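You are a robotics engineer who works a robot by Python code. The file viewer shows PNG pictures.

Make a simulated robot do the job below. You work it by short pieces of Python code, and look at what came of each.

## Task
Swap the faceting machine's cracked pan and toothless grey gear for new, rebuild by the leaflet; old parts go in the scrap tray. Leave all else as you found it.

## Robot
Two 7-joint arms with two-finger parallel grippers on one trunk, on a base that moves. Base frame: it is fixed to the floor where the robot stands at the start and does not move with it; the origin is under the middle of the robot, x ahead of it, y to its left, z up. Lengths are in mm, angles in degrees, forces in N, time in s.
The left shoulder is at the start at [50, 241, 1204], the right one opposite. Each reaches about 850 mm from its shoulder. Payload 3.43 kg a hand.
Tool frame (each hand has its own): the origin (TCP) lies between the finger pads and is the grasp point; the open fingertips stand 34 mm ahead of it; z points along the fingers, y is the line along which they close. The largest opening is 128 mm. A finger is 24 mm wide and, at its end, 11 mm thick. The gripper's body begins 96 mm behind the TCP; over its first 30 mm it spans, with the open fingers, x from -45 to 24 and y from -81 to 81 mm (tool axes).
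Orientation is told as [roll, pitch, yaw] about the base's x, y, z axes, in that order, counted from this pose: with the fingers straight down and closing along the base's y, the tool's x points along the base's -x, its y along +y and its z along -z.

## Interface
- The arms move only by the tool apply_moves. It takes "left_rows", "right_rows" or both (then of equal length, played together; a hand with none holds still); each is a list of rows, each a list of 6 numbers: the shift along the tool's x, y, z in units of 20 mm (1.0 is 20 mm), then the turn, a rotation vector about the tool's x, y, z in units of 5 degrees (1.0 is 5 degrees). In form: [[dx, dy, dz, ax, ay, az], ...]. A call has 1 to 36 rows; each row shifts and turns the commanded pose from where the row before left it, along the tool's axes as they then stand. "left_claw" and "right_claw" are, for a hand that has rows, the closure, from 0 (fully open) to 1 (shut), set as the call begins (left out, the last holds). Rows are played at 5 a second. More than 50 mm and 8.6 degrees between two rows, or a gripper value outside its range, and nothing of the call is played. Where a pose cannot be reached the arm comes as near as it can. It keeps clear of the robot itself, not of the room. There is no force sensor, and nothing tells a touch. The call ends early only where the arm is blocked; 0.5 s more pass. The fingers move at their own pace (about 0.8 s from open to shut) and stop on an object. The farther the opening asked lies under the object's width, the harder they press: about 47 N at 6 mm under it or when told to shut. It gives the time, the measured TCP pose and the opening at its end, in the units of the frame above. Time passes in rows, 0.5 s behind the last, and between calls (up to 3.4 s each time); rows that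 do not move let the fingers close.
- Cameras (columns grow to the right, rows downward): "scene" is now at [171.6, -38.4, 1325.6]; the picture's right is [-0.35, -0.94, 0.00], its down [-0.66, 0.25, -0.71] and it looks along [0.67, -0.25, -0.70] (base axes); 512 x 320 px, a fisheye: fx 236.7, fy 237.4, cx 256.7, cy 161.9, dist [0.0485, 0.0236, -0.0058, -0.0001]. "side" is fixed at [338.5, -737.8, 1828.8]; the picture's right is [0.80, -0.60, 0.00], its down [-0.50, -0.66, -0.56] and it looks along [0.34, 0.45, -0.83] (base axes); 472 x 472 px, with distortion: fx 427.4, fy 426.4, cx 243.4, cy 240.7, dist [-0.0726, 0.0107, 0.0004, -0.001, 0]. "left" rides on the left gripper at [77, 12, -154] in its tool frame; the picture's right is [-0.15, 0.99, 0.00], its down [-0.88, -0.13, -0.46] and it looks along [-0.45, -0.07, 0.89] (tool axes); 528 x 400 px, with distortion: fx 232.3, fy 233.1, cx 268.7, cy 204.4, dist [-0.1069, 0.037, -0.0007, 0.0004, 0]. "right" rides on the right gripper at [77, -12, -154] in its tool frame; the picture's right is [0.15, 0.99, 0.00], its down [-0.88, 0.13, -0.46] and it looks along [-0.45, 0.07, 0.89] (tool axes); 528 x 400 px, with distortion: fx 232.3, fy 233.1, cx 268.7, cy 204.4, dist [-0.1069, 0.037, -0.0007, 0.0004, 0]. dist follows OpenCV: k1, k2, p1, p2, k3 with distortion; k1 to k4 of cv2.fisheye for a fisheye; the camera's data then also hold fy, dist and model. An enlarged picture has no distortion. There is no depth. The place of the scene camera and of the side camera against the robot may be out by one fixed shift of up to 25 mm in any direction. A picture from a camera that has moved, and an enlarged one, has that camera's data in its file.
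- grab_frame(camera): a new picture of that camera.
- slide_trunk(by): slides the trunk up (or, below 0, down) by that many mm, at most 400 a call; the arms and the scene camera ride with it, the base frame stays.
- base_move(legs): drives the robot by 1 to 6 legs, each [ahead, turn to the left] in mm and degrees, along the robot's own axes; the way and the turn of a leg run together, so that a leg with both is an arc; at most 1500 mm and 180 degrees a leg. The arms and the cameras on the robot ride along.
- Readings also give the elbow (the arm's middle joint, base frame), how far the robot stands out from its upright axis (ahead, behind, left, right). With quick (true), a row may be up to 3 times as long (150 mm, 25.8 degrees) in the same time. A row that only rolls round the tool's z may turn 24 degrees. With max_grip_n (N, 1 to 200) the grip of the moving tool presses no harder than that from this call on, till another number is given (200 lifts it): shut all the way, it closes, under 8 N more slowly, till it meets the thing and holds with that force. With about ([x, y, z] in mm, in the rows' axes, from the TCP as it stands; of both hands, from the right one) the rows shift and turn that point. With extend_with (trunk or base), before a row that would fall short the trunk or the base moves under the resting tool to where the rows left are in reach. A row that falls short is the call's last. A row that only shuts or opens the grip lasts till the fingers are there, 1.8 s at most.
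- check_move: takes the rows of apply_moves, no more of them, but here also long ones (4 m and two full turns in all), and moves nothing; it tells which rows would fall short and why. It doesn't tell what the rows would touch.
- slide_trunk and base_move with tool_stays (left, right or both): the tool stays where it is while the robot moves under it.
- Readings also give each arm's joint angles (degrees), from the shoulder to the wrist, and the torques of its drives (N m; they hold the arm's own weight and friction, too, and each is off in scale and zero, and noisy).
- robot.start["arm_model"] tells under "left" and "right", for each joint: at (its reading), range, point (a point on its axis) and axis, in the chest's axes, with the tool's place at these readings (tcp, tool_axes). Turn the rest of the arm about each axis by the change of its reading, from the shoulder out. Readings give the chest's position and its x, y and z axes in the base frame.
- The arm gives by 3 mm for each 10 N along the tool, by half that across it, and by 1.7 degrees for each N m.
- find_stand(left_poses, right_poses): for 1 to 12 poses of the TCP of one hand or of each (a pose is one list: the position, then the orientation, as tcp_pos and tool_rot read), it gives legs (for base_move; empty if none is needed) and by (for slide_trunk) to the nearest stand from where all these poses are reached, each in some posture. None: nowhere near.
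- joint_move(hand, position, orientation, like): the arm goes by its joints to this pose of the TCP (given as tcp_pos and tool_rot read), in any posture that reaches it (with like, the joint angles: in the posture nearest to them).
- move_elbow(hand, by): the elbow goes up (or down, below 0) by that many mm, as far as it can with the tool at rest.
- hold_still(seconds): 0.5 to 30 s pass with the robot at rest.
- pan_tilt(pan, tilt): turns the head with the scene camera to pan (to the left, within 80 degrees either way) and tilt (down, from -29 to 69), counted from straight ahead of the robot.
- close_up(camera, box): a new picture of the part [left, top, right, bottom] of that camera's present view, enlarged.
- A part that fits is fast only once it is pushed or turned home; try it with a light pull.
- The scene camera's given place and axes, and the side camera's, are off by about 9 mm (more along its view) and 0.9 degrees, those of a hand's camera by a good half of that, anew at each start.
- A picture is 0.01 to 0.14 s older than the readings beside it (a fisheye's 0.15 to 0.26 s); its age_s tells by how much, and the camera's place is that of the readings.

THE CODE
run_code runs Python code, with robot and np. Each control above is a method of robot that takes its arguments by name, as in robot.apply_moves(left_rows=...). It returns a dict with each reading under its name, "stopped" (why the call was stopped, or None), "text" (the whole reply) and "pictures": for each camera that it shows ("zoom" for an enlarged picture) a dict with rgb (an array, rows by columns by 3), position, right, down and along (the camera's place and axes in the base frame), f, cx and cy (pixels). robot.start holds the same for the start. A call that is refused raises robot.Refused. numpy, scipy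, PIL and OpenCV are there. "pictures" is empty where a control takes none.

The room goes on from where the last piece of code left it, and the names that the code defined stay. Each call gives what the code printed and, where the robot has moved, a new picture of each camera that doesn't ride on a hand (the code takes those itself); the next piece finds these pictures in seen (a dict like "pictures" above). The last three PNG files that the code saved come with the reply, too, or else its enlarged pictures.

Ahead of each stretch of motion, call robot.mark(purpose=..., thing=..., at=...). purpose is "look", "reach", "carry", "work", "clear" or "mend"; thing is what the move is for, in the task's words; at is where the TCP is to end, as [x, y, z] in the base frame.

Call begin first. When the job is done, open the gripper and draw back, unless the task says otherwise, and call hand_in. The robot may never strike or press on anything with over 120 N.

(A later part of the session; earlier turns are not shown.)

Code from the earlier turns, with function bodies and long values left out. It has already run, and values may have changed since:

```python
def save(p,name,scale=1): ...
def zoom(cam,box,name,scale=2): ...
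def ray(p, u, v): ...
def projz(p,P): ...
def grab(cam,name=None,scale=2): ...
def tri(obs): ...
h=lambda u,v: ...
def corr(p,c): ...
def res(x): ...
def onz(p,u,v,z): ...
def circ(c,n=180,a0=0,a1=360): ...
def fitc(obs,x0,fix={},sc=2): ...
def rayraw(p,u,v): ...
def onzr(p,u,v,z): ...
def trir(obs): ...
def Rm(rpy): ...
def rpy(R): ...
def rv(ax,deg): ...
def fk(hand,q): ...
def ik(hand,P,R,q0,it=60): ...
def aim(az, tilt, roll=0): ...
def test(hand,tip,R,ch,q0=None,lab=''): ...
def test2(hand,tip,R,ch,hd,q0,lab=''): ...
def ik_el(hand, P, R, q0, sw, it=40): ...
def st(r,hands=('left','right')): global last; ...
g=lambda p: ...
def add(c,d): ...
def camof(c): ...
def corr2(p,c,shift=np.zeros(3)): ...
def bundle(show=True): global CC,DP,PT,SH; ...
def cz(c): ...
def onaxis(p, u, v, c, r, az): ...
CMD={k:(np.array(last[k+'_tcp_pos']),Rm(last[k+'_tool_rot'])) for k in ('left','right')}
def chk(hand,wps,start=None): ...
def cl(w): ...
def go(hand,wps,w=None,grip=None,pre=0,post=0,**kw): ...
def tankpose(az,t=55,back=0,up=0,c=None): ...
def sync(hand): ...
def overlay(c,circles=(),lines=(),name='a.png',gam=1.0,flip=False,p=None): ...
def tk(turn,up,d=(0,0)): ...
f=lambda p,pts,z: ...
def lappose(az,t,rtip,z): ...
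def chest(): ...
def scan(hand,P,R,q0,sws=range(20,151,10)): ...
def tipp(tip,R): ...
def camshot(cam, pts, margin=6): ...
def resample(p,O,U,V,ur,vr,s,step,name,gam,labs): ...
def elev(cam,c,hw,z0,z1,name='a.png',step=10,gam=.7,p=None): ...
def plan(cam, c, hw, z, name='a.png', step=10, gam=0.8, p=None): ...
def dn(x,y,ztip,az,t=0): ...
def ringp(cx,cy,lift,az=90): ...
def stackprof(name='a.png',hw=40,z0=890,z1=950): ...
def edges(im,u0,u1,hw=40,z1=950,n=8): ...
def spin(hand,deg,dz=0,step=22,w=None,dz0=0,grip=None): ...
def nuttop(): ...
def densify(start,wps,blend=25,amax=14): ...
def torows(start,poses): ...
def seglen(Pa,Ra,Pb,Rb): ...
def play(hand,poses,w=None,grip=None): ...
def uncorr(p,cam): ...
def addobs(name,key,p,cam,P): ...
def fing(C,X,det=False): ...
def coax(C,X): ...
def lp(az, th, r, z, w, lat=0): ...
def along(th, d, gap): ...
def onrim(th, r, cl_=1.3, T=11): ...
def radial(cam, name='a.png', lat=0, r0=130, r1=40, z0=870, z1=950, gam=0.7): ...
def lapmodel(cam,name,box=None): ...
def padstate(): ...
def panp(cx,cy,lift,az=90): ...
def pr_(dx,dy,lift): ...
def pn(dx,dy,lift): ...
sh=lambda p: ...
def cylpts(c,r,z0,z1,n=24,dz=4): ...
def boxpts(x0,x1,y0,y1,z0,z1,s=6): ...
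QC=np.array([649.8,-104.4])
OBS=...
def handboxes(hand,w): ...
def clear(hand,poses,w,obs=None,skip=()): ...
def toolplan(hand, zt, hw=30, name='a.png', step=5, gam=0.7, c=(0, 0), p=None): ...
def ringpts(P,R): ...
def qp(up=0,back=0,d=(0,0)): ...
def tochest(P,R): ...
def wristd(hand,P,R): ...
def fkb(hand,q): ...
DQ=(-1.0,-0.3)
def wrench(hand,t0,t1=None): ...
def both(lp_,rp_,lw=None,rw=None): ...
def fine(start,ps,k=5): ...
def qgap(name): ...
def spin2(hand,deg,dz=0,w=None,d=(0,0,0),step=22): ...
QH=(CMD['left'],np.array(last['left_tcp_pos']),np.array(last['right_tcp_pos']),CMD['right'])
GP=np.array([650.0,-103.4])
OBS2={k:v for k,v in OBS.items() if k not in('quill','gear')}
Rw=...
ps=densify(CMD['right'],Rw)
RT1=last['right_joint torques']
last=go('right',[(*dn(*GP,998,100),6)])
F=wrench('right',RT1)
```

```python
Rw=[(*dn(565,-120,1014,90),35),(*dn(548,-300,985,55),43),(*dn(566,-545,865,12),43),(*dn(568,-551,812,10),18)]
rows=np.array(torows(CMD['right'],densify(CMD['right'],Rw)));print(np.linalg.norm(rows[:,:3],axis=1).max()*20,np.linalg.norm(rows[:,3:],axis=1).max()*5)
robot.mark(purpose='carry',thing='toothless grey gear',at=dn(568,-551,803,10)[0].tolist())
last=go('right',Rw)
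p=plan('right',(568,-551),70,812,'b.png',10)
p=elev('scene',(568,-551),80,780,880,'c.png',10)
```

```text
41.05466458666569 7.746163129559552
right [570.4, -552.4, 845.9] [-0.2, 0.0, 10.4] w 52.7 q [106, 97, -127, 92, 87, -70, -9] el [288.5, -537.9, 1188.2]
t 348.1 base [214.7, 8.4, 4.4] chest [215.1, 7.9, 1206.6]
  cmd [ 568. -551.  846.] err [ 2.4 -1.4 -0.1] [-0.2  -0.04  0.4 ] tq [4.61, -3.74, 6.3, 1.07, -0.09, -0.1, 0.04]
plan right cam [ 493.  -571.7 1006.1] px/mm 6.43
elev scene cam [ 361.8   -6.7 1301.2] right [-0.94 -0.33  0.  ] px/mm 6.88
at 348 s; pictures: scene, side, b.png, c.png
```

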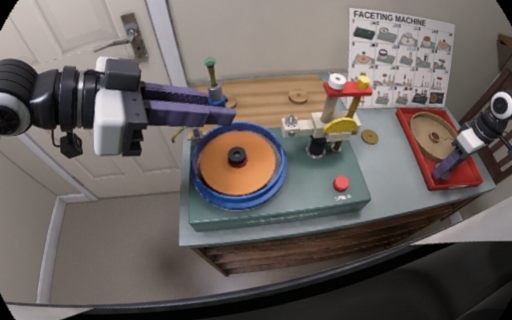

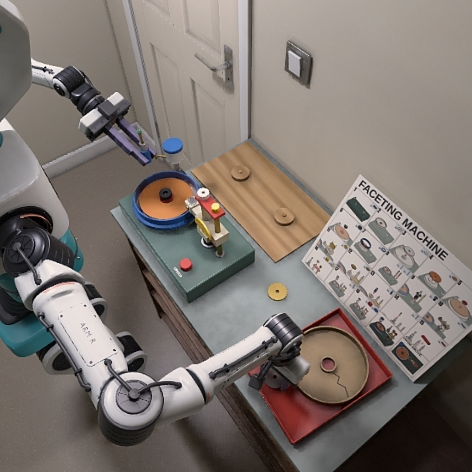

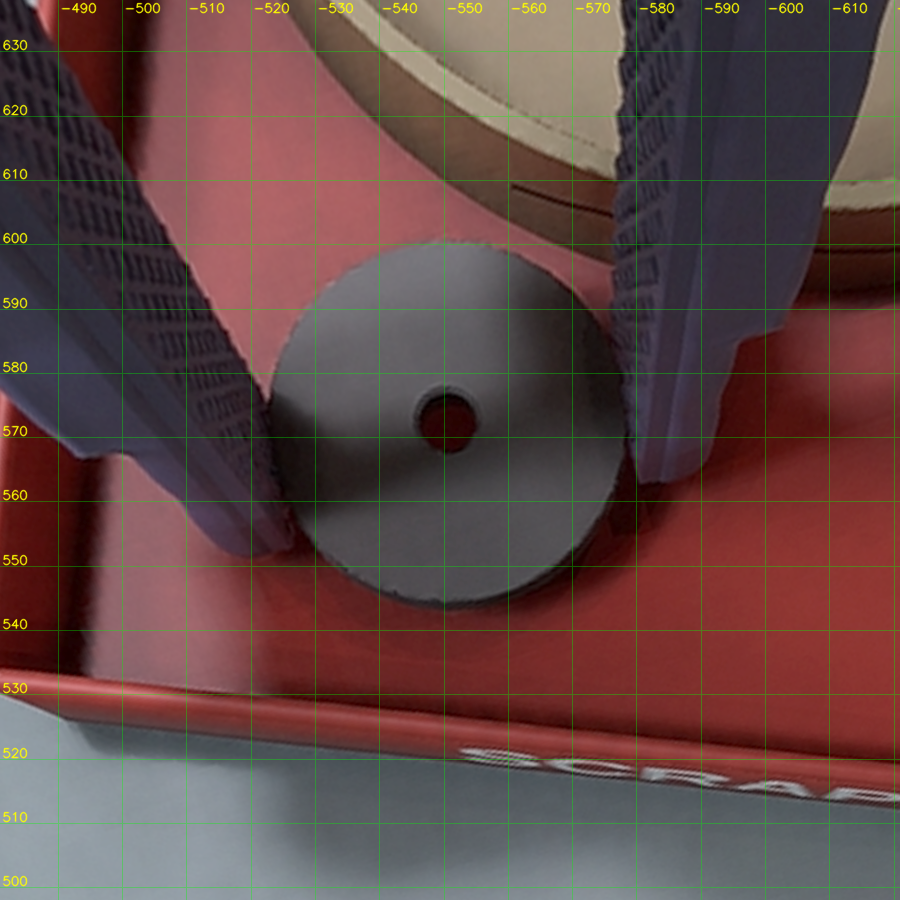

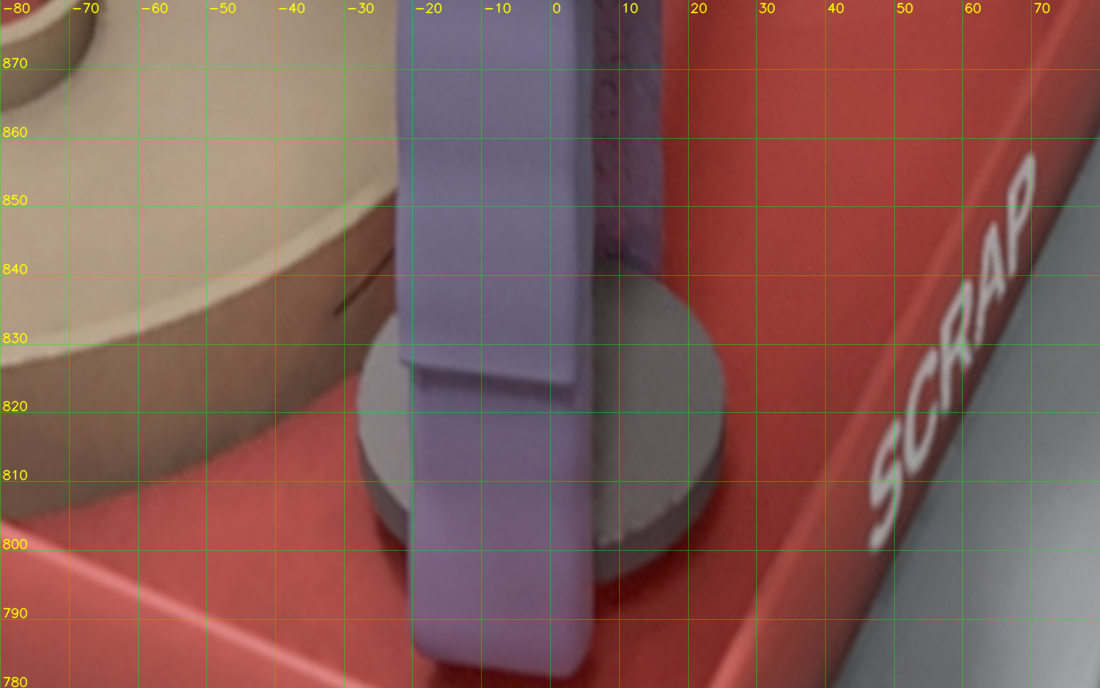

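```python
robot.mark(purpose='carry',thing='toothless grey gear',at=dn(567.5,-551,803,10)[0].tolist())
RT1=last['right_joint torques']
last=go('right',[(*dn(567.5,-551,802.6,10),4)])
wrench('right',RT1)
robot.mark(purpose='clear',thing='toothless grey gear',at=dn(567.5,-551,850,10)[0].tolist())
last=go('right',[],w=66,post=2)
Rw=[(*dn(568,-551,852,10),22),(*dn(715,-385,862,60),42),(*dn(722,-376,816,62),20)]
robot.mark(purpose='reach',thing='new yellow gear',at=dn(722,-376,801,62)[0].tolist())
last=go('right',Rw)
p=toolplan('right',last['right_tcp_pos'][2]-806,45,'a.png')
p=plan('side',(630,-560),190,803,'b.png',20)
```

```text
right [572.4, -553.8, 837.7] [-0.1, 0.0, 10.5] w 52.6 q [105, 96, -128, 92, 88, -67, -9] el [293.0, -538.4, 1189.2]
t 348.9 base [214.7, 8.4, 4.4] chest [215.1, 8.0, 1206.6]
  cmd [ 567.5 -551.   836.6] err [ 4.9 -2.8  1.1] [-0.1  -0.02  0.5 ] tq [4.04, -3.95, 5.38, 0.55, 0.06, 0.12, 0.03]
force on the thing [ 1.   0.3 -3.9] | with moments [ 4.04 -2.18 -5.39  0.68  0.73  0.01]
right [572.4, -553.7, 837.7] [-0.1, 0.0, 10.5] w 65.9 q [105, 96, -128, 92, 88, -67, -9] el [293.0, -538.4, 1189.2]
t 349.6 base [214.7, 8.4, 4.4] chest [215.0, 8.0, 1206.6]
  cmd [ 567.5 -551.   836.6] err [ 4.9 -2.7  1.1] [-0.1  -0.02  0.5 ] tq [4.19, -4.0, 5.71, 0.82, -0.09, -0.02, 0.02]
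right [723.6, -375.9, 850.1] [-0.2, -0.3, 62.4] w 65.8 q [95, 61, -119, 84, 95, -65, -37] el [471.6, -474.8, 1209.9]
t 352.8 base [214.7, 8.4, 4.4] chest [214.3, 8.4, 1205.8]
  cmd [ 722. -376.  850.] err [1.6 0.1 0.1] [ 0.17 -0.32  0.4 ] tq [10.88, -1.67, 5.21, -0.26, -0.06, -0.1, 0.05]
plan side cam [ 337.  -755.7 1823.5] px/mm 2.37
at 353 s; pictures: scene, side, a.png, b.png
```

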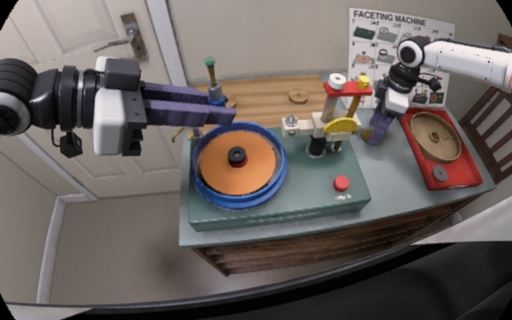

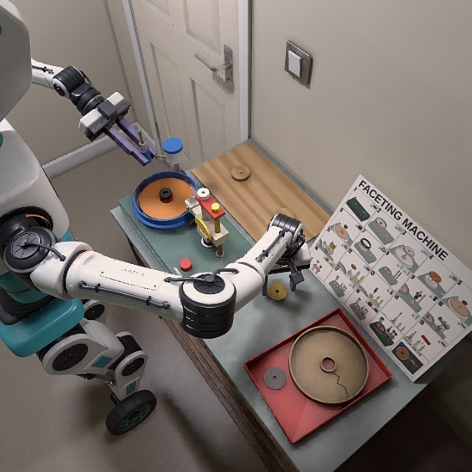

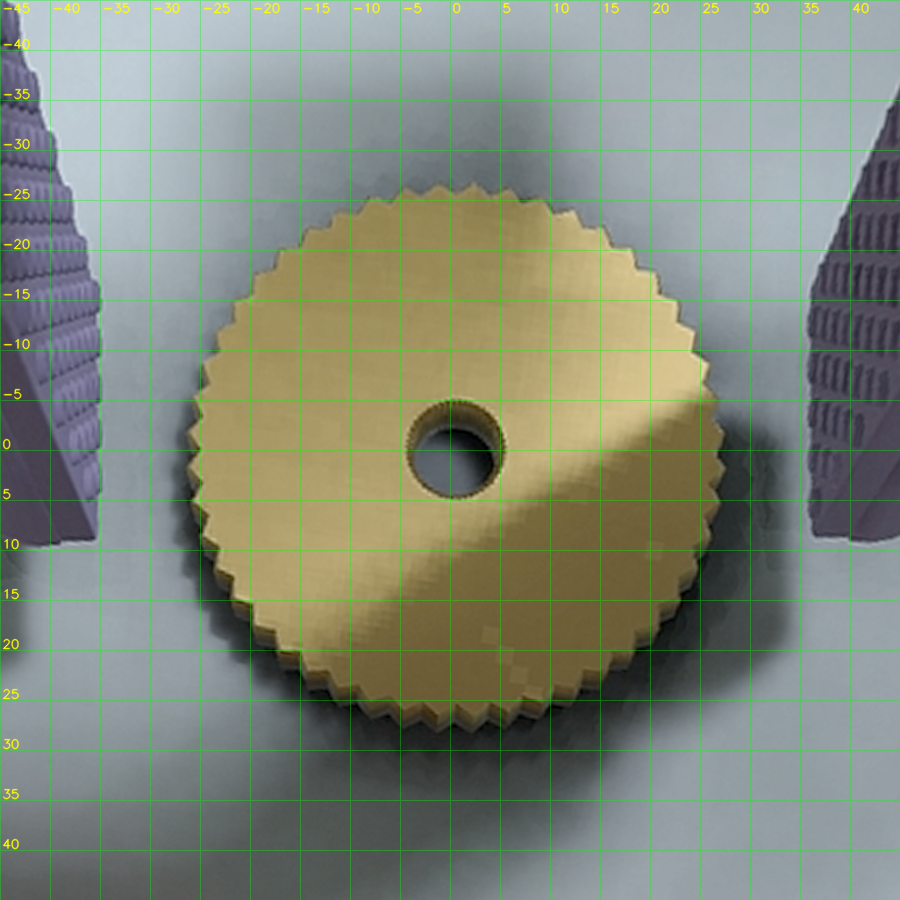

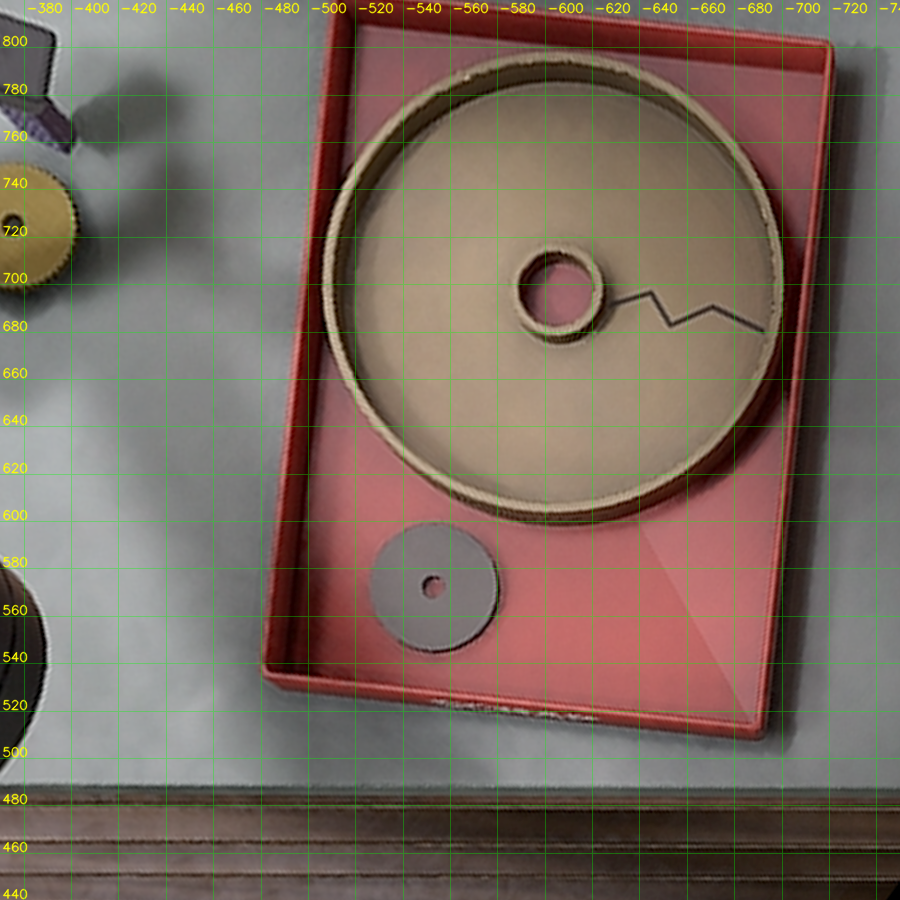

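```python
A=dn(721.8,-376,800.6,62)
robot.mark(purpose='reach',thing='new yellow gear',at=A[0].tolist())
RT1=last['right_joint torques']
last=go('right',[(*A,7)],w=62)
wrench('right',RT1)
p=toolplan('right',last['right_tcp_pos'][2]-806,45,'a.png')
Rw=[(*dn(723,-375,835,63),18),(*dn(744,-290,1005,85),43),(*dn(738,-125,1015,96),43),(*dn(660,-103.5,1012,100),30,10),(*dn(650,-103.2,996,100),8)]
ps=densify(CMD['right'],Rw);clear('right',fine(CMD['right'],ps),54,OBS2);chk('right',ps)
```

```text
right [723.8, -376.0, 835.8] [-0.2, -0.3, 62.4] w 61.9 q [93, 60, -119, 83, 95, -63, -37] el [473.3, -475.5, 1206.3]
t 353.9 base [214.7, 8.4, 4.4] chest [214.2, 8.4, 1205.8]
  cmd [ 721.8 -376.   834.6] err [2.  0.  1.2] [ 0.17 -0.32  0.4 ] tq [11.5, -0.6, 5.18, -0.09, -0.06, -0.02, 0.07]
force on the thing [ 0.1 -0.2  0.8] | with moments [-4.52 -1.01  2.34  0.26 -1.14 -0.02]
clear {'head': (24.9, 'f+', 84), 'mast': (13.9, 'F+', 58)} n 85
every row is in reach
at 354 s; pictures: scene, side, a.png
```

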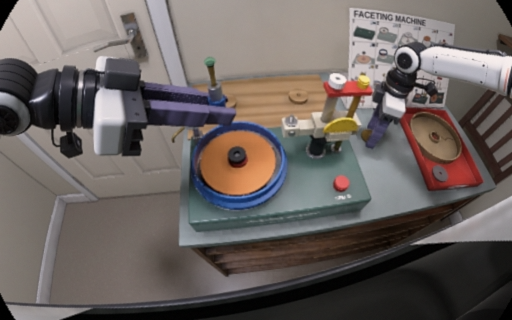

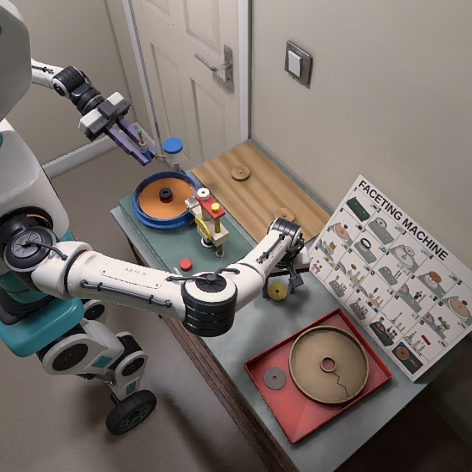

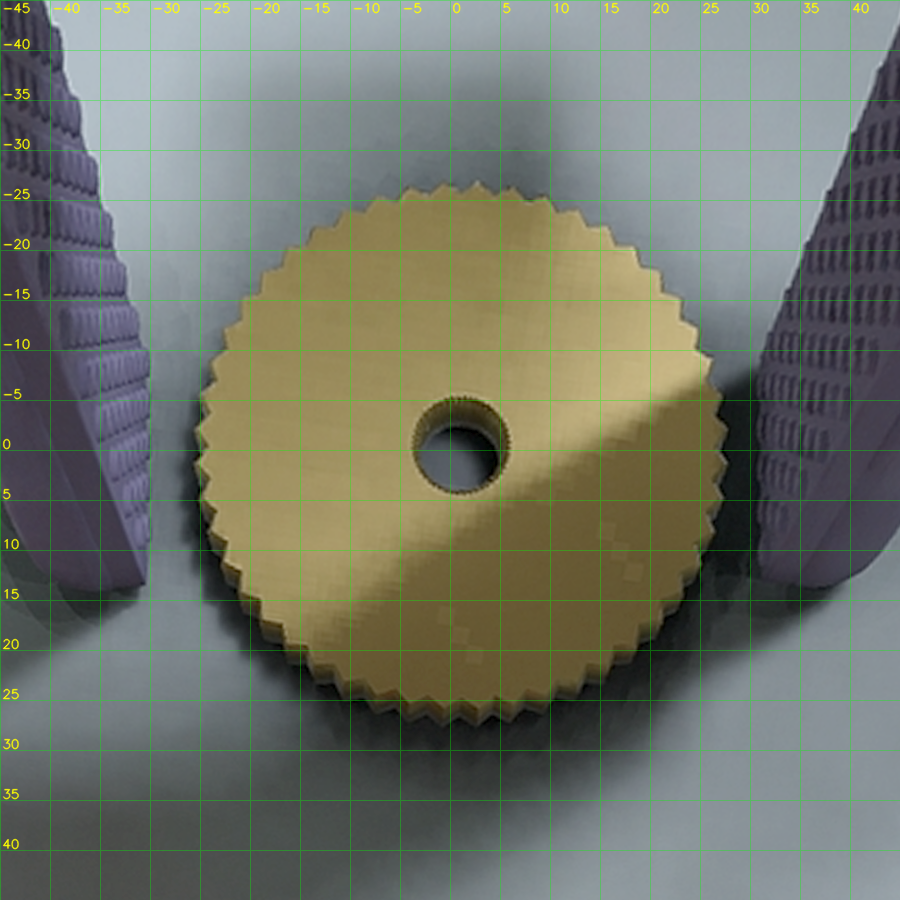

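```python
A=dn(721.3,-375.8,799.4,62)
robot.mark(purpose='reach',thing='new yellow gear',at=A[0].tolist())
last=go('right',[(*A,3)],w=44,post=3)
if 50<last['right_width']<55:
    Rw=[(*dn(723,-375,835,63),18),(*dn(748,-290,1005,85),42),(*dn(742,-125,1015,96),42),(*dn(660,-103.5,1012,100),30,10),(*dn(650,-103.2,997,100),8)]
    robot.mark(purpose='carry',thing='new yellow gear',at=dn(650,-103.3,976,100)[0].tolist())
    last=go('right',Rw)
    p=elev('left',QC,50,955,1025,'a.png',5)
    p=toolplan('right',30,30,'b.png',2)
    p=elev('scene',QC,50,950,1040,'c.png',5)
```

```text
right [723.2, -375.7, 835.1] [-0.2, -0.3, 62.4] w 52.5 q [93, 60, -119, 83, 95, -63, -37] el [470.9, -476.0, 1204.3]
t 354.8 base [214.7, 8.4, 4.4] chest [214.2, 8.4, 1205.8]
  cmd [ 721.3 -375.8  833.4] err [1.9 0.1 1.7] [ 0.17 -0.32  0.4 ] tq [10.94, -0.56, 5.48, 0.01, 0.11, 0.01, -0.04]
right [649.1, -105.6, 1032.9] [-0.4, 0.0, 100.4] w 52.5 q [113, 37, -106, 108, 106, -83, -29] el [536.7, -378.8, 1301.2]
t 358.7 base [214.7, 8.4, 4.4] chest [214.7, 8.8, 1205.6]
  cmd [ 650.  -103.2 1031. ] err [-0.9 -2.4  1.9] [ 0.07 -0.39  0.4 ] tq [12.29, -0.86, 6.09, -1.35, 0.0, 0.01, 0.01]
elev left cam [ 556.1  191.5 1089.6] right [-0.95 -0.3   0.  ] px/mm 11.0
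elev scene cam [ 361.8   -6.7 1299.8] right [-0.36 -0.93  0.  ] px/mm 10.0
at 359 s; pictures: scene, side, a.png, b.png, c.png
```

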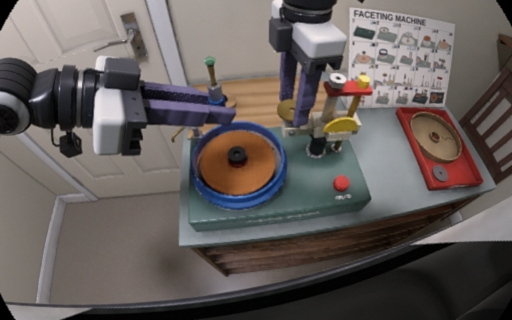

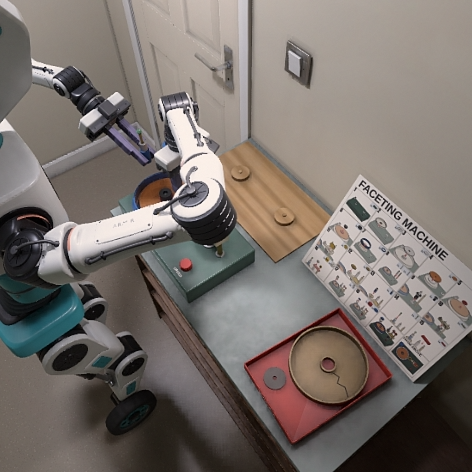

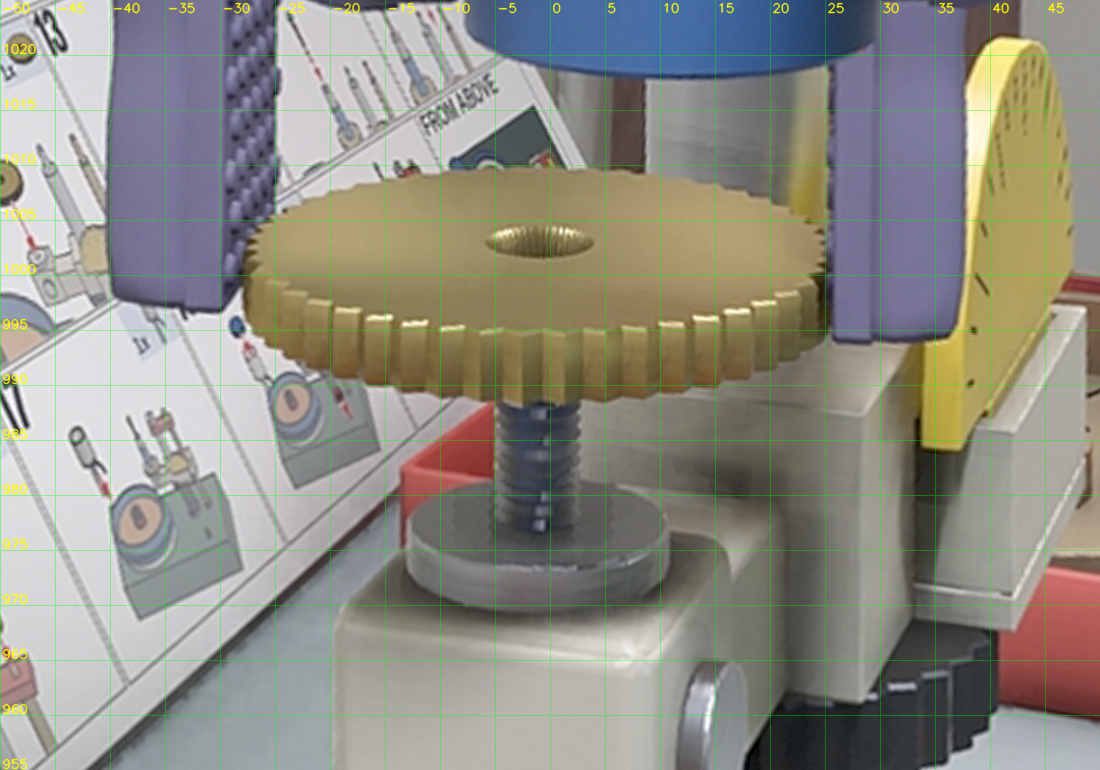

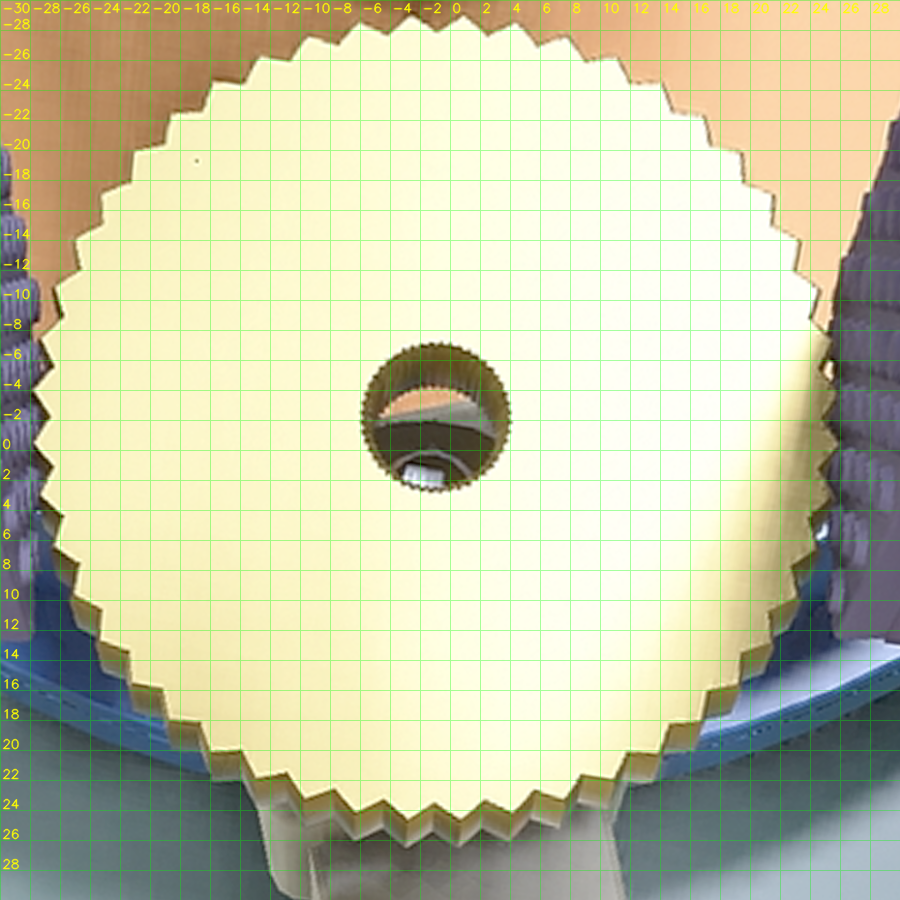

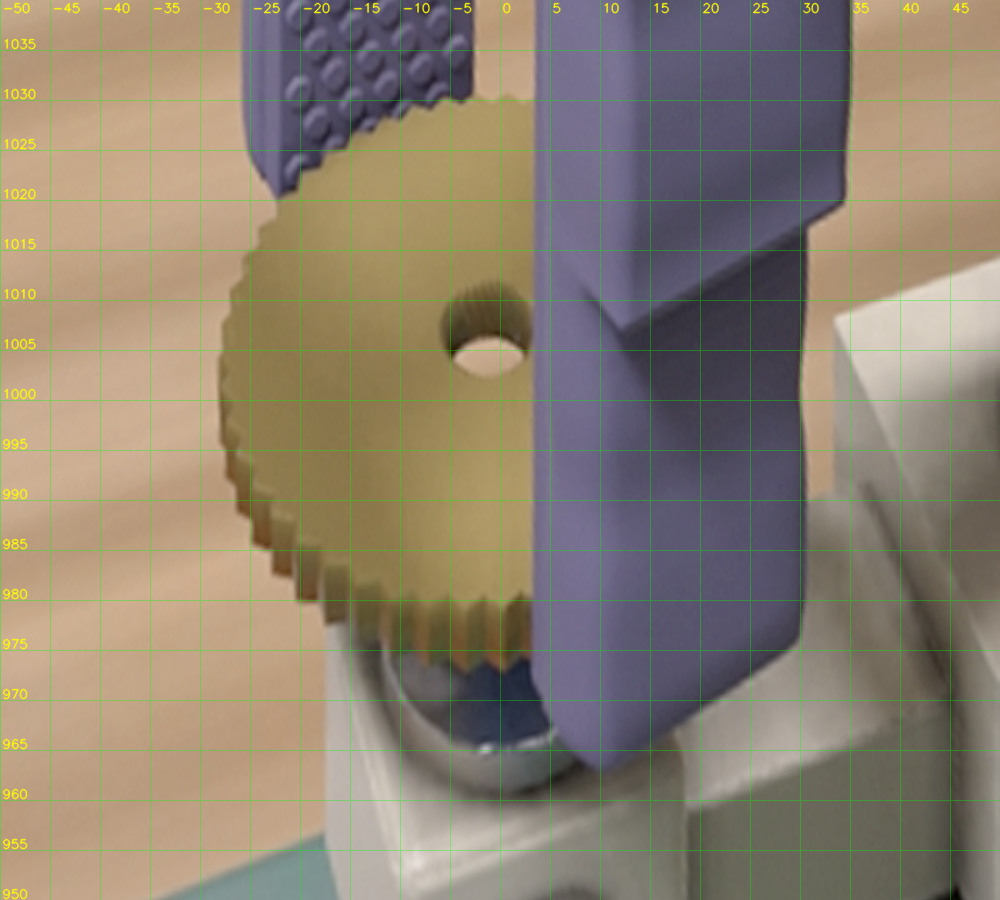

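```python
RT1=last['right_joint torques']
robot.mark(purpose='carry',thing='new yellow gear',at=dn(650.3,-104.6,976.6,100)[0].tolist())
last=go('right',[(*dn(650.3,-104.6,994.5,100),3),(*dn(650.3,-104.6,987,100),3)])
F=wrench('right',RT1)
p=elev('left',QC,50,955,1025,'a.png',5)
if F[2]>-5:
    last=go('right',[(*dn(650.3,-104.3,976.3,100),4)])
    F=wrench('right',RT1)
    p=elev('left',QC,50,955,1025,'b.png',5)
```

```text
right [649.7, -106.2, 1022.4] [-0.2, -0.1, 100.4] w 52.5 q [112, 37, -107, 108, 105, -82, -29] el [535.9, -382.6, 1297.2]
t 359.9 base [214.7, 8.4, 4.4] chest [214.6, 8.9, 1205.6]
  cmd [ 650.3 -104.6 1021. ] err [-0.6 -1.6  1.4] [ 0.13 -0.18  0.4 ] tq [11.4, -1.25, 5.74, -0.66, -0.16, -0.04, 0.13]
force on the thing [ 0.2 -0.1 -2.1] | with moments [-2.08  0.56 -2.37 -0.22 -0.64 -0.12]
elev left cam [ 556.   191.6 1089.6] right [-0.95 -0.31  0.  ] px/mm 11.0
right [648.8, -105.7, 1013.9] [-0.2, -0.1, 100.5] w 52.5 q [111, 37, -107, 109, 104, -81, -28] el [536.4, -380.7, 1292.5]
t 360.8 base [214.7, 8.4, 4.4] chest [214.4, 9.0, 1205.7]
  cmd [ 650.3 -104.3 1010.3] err [-1.5 -1.4  3.6] [ 0.13 -0.18  0.5 ] tq [10.78, -1.11, 4.93, -0.56, -0.18, 0.02, 0.02]
force on the thing [ 0.5 -0.  -4.4] | with moments [-1.87 -0.32 -4.56  0.03 -0.62 -0.01]
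elev left cam [ 555.9  191.6 1089.7] right [-0.95 -0.31  0.  ] px/mm 11.0
at 361 s; pictures: scene, side, a.png, b.png
```

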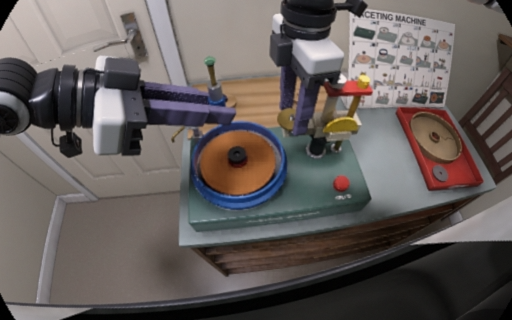

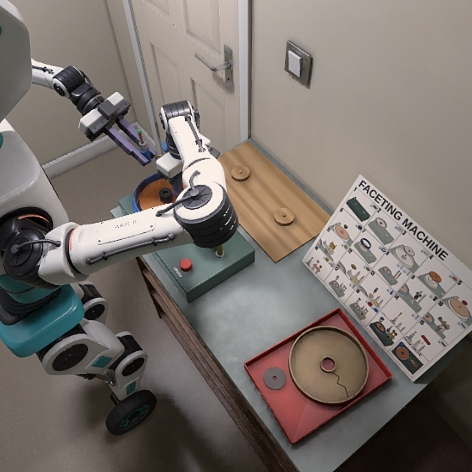

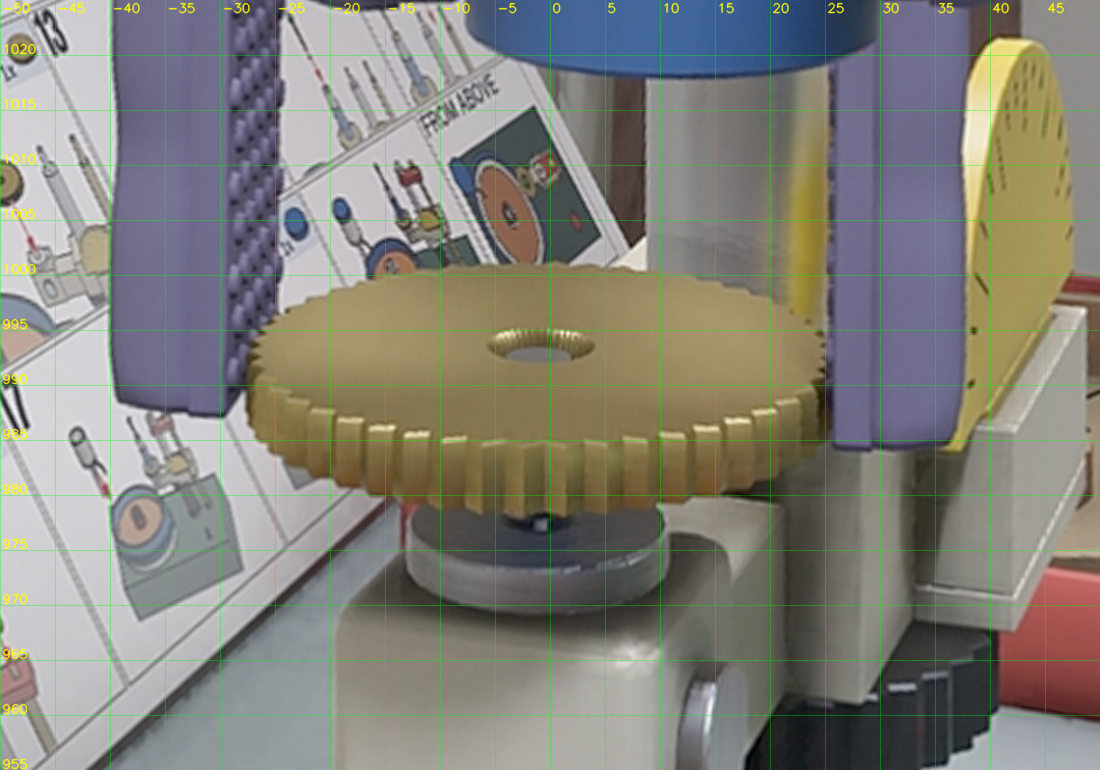

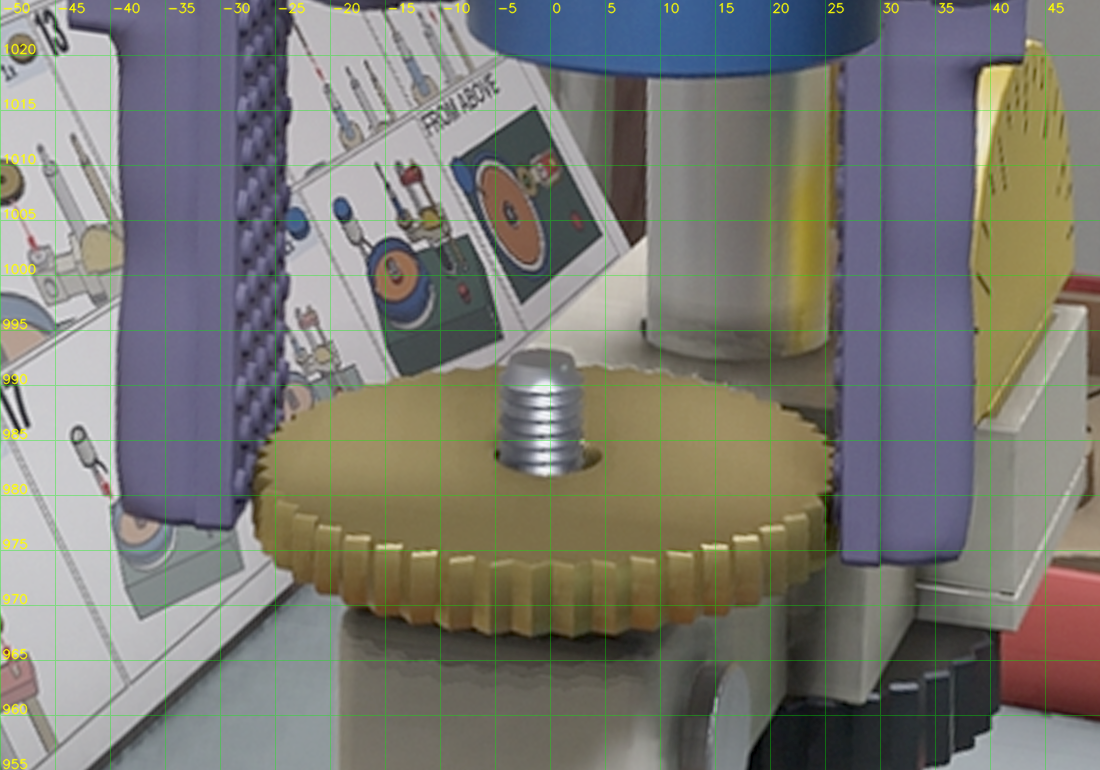

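```python
robot.mark(purpose='clear',thing='new yellow gear',at=dn(650.2,-101.8,1044,110)[0].tolist())
last=go('right',[],w=68,post=2)
DQ2=(-0.1,0.0)
rp_=densify(CMD['right'],[(*dn(650.3,-103.8,995,101),12),(*dn(650.2,-102.2,1044,110),22)])
lp_=densify(CMD['left'],[(*qp(22,45,DQ2),26),(*qp(11.5,4.5,DQ2),14)],amax=8)
print(len(rp_),len(lp_))
robot.mark(purpose='carry',thing='quill',at=qp(11.5,4.5,DQ2)[0].tolist())
last=both([CMD['left']]*1+lp_,rp_)
p=elev('left',QC,45,965,1075,'a.png',5)
p=toolplan('right',last['right_tcp_pos'][2]-1064,35,'b.png')
p=elev('scene',QC,60,960,1120,'c.png',5)
print(QH[1],QH[2])
```

```text
right [649.2, -104.9, 1011.5] [-0.2, -0.1, 100.5] w 67.4 q [111, 37, -107, 109, 104, -81, -28] el [537.2, -382.7, 1291.2]
t 361.8 base [214.7, 8.4, 4.4] chest [214.6, 8.9, 1205.6]
  cmd [ 650.3 -104.3 1010.3] err [-1.1 -0.6  1.2] [ 0.13 -0.18  0.5 ] tq [12.26, -1.43, 5.71, -0.7, -0.04, 0.02, 0.07]
5 9
left [643.8, -88.5, 1029.6] [-0.1, -58.0, -70.1] w 20.7 q [68, 25, -77, 114, 61, -44, 14] el [506.9, 387.2, 1103.8]
right [649.5, -103.9, 1079.1] [-0.6, -0.1, 110.5] w 67.4 q [116, 37, -102, 106, 110, -88, -40] el [527.8, -379.9, 1317.1]
t 364.3 base [214.7, 8.4, 4.4] chest [214.7, 8.2, 1207.3]
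  left cmd [ 643.8  -88.2 1029.4] err [-0.  -0.3  0.2] [-0.02  0.05 -0.18] tq [11.42, -0.68, 6.6, 2.64, -0.29, 1.27, -0.06]
  right cmd [ 650.2 -102.2 1078. ] err [-0.7 -1.7  1.1] [ 0.3  -0.53  0.5 ] tq [11.4, -0.68, 5.23, -1.5, -0.05, 0.03, 0.09]
elev left cam [ 599.7   69.4 1039.4] right [-0.96 -0.28  0.  ] px/mm 8.18
elev scene cam [ 361.7   -6.6 1302.2] right [-0.36 -0.93  0.  ] px/mm 5.62
[ 643.5  -87.8 1029. ] [ 649.4 -103.  1078.6]
at 364 s; pictures: scene, side, a.png, b.png, c.png
```

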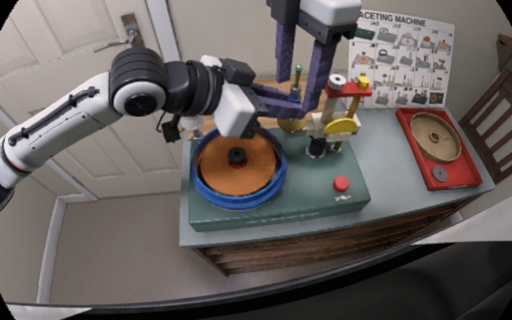

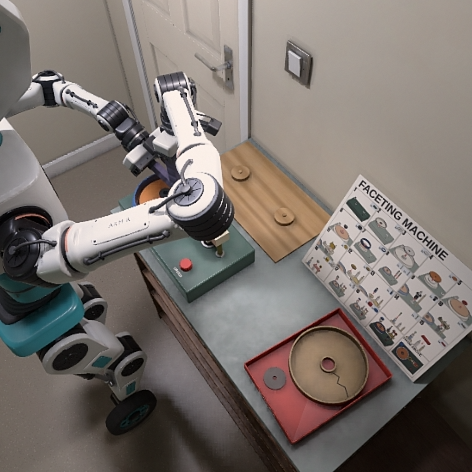

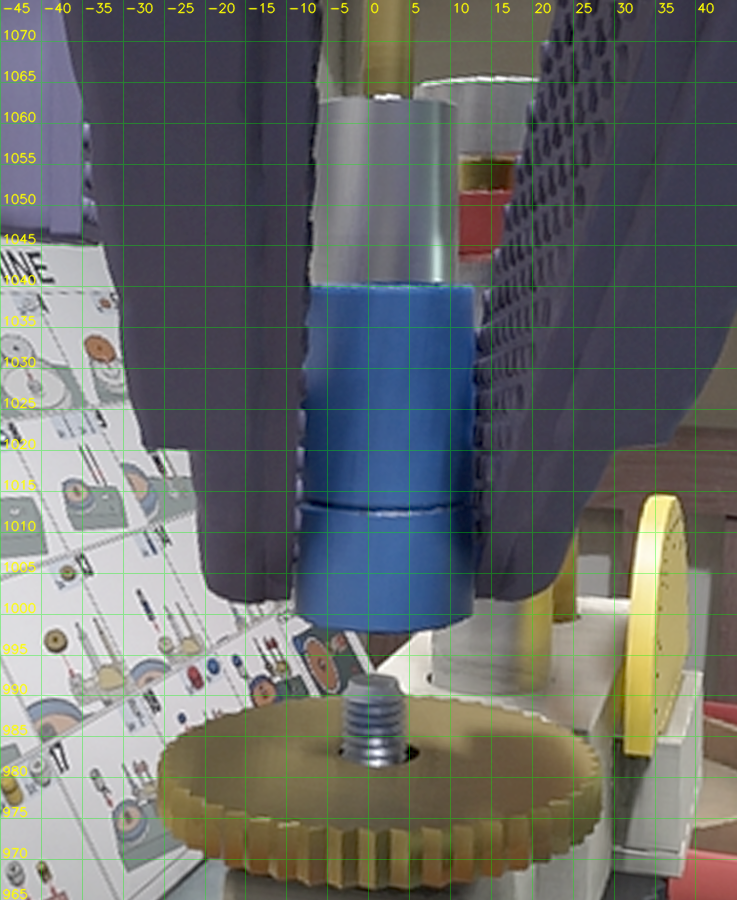

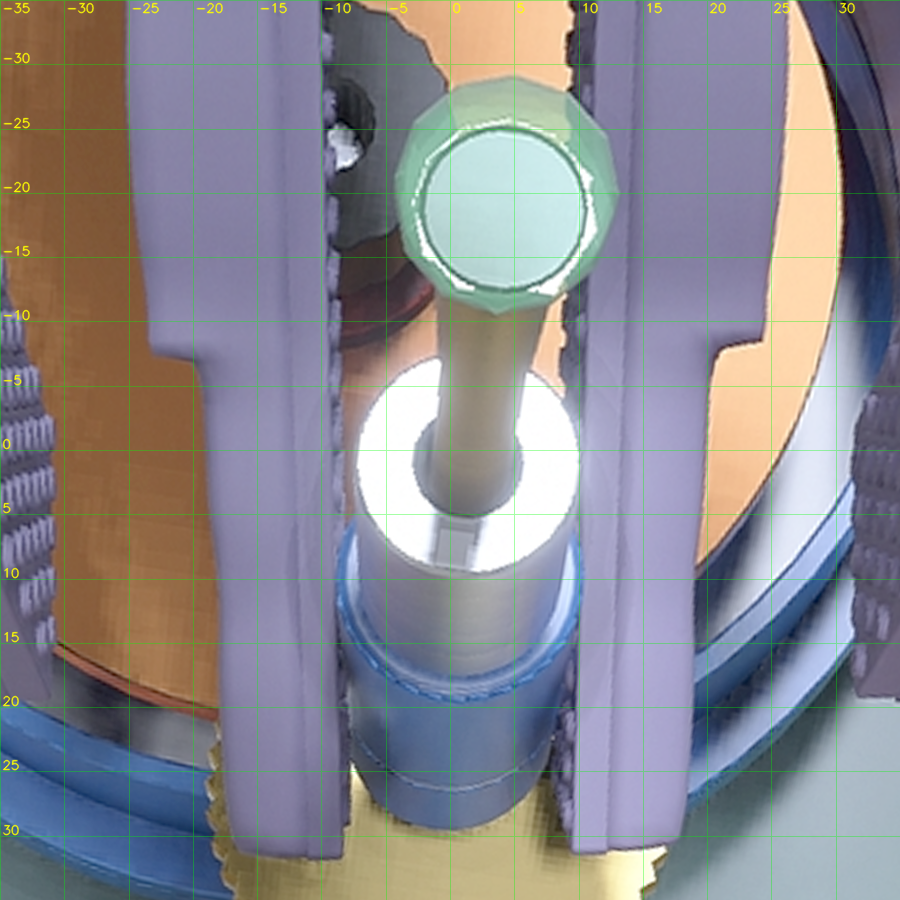

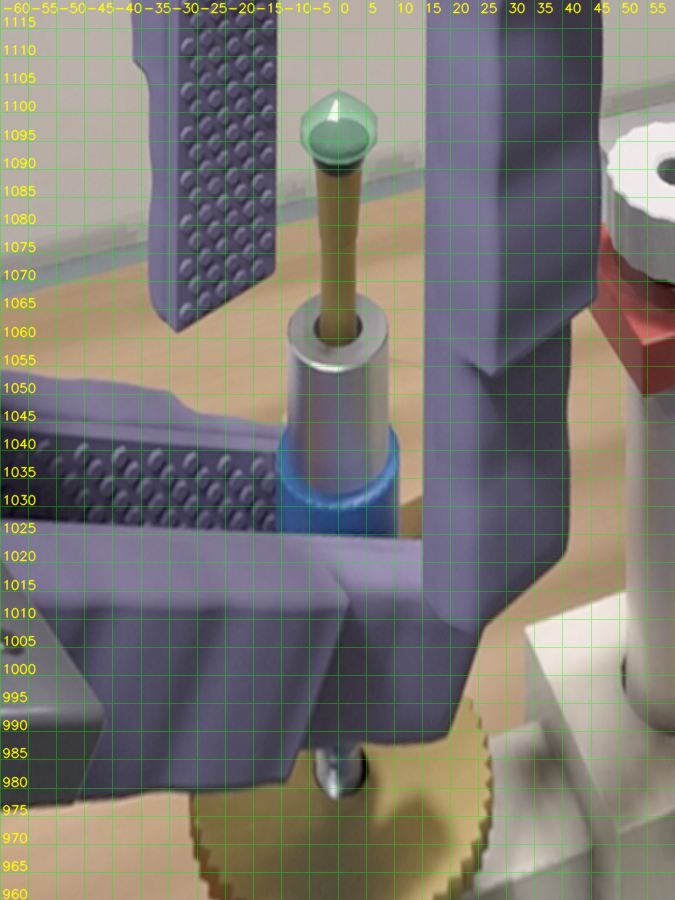

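```python
robot.mark(purpose='reach',thing='quill',at=CMD['right'][0].tolist())
last=go('right',[],w=5,post=3)
if last['right_width']>15:
    robot.mark(purpose='clear',thing='quill',at=qp(1,37,DQ)[0].tolist())
    last=go('left',[(*qp(10,22,DQ),10),(*qp(1,37,DQ),10)],w=34,pre=2)
    p=elev('left',QC,32,966,1016,'a.png',2,gam=.6)
    p=elev('scene',QC,40,960,1060,'b.png',5)
    p=toolplan('right',last['right_tcp_pos'][2]-1064,35,'c.png')
```

```text
right [649.4, -104.0, 1079.0] [-0.5, -0.2, 110.5] w 16.3 q [116, 37, -102, 106, 110, -88, -40] el [527.8, -379.9, 1317.1]
t 365.6 base [214.7, 8.4, 4.4] chest [214.7, 8.2, 1207.3]
  cmd [ 650.2 -102.2 1078. ] err [-0.8 -1.8  1. ] [ 0.36 -0.4   0.5 ] tq [11.99, -1.74, 5.72, -1.71, -0.28, 0.14, 0.04]
left [630.8, -58.4, 1016.7] [-0.1, -58.0, -70.0] w 34.6 q [66, 32, -77, 118, 62, -42, 12] el [482.6, 418.1, 1098.8]
t 367.6 base [214.7, 8.4, 4.4] chest [214.7, 8.3, 1207.3]
  cmd [ 631.8  -58.  1018.9] err [-1.  -0.4 -2.2] [-0.02  0.05 -0.08] tq [11.2, -0.41, 6.14, 2.7, -0.08, 1.06, -0.06]
elev left cam [ 587.2  100.9 1029.2] right [-0.95 -0.3   0.  ] px/mm 17.19
elev scene cam [ 361.7   -6.5 1302.2] right [-0.36 -0.93  0.  ] px/mm 9.0
at 368 s; pictures: scene, side, a.png, b.png, c.png
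```

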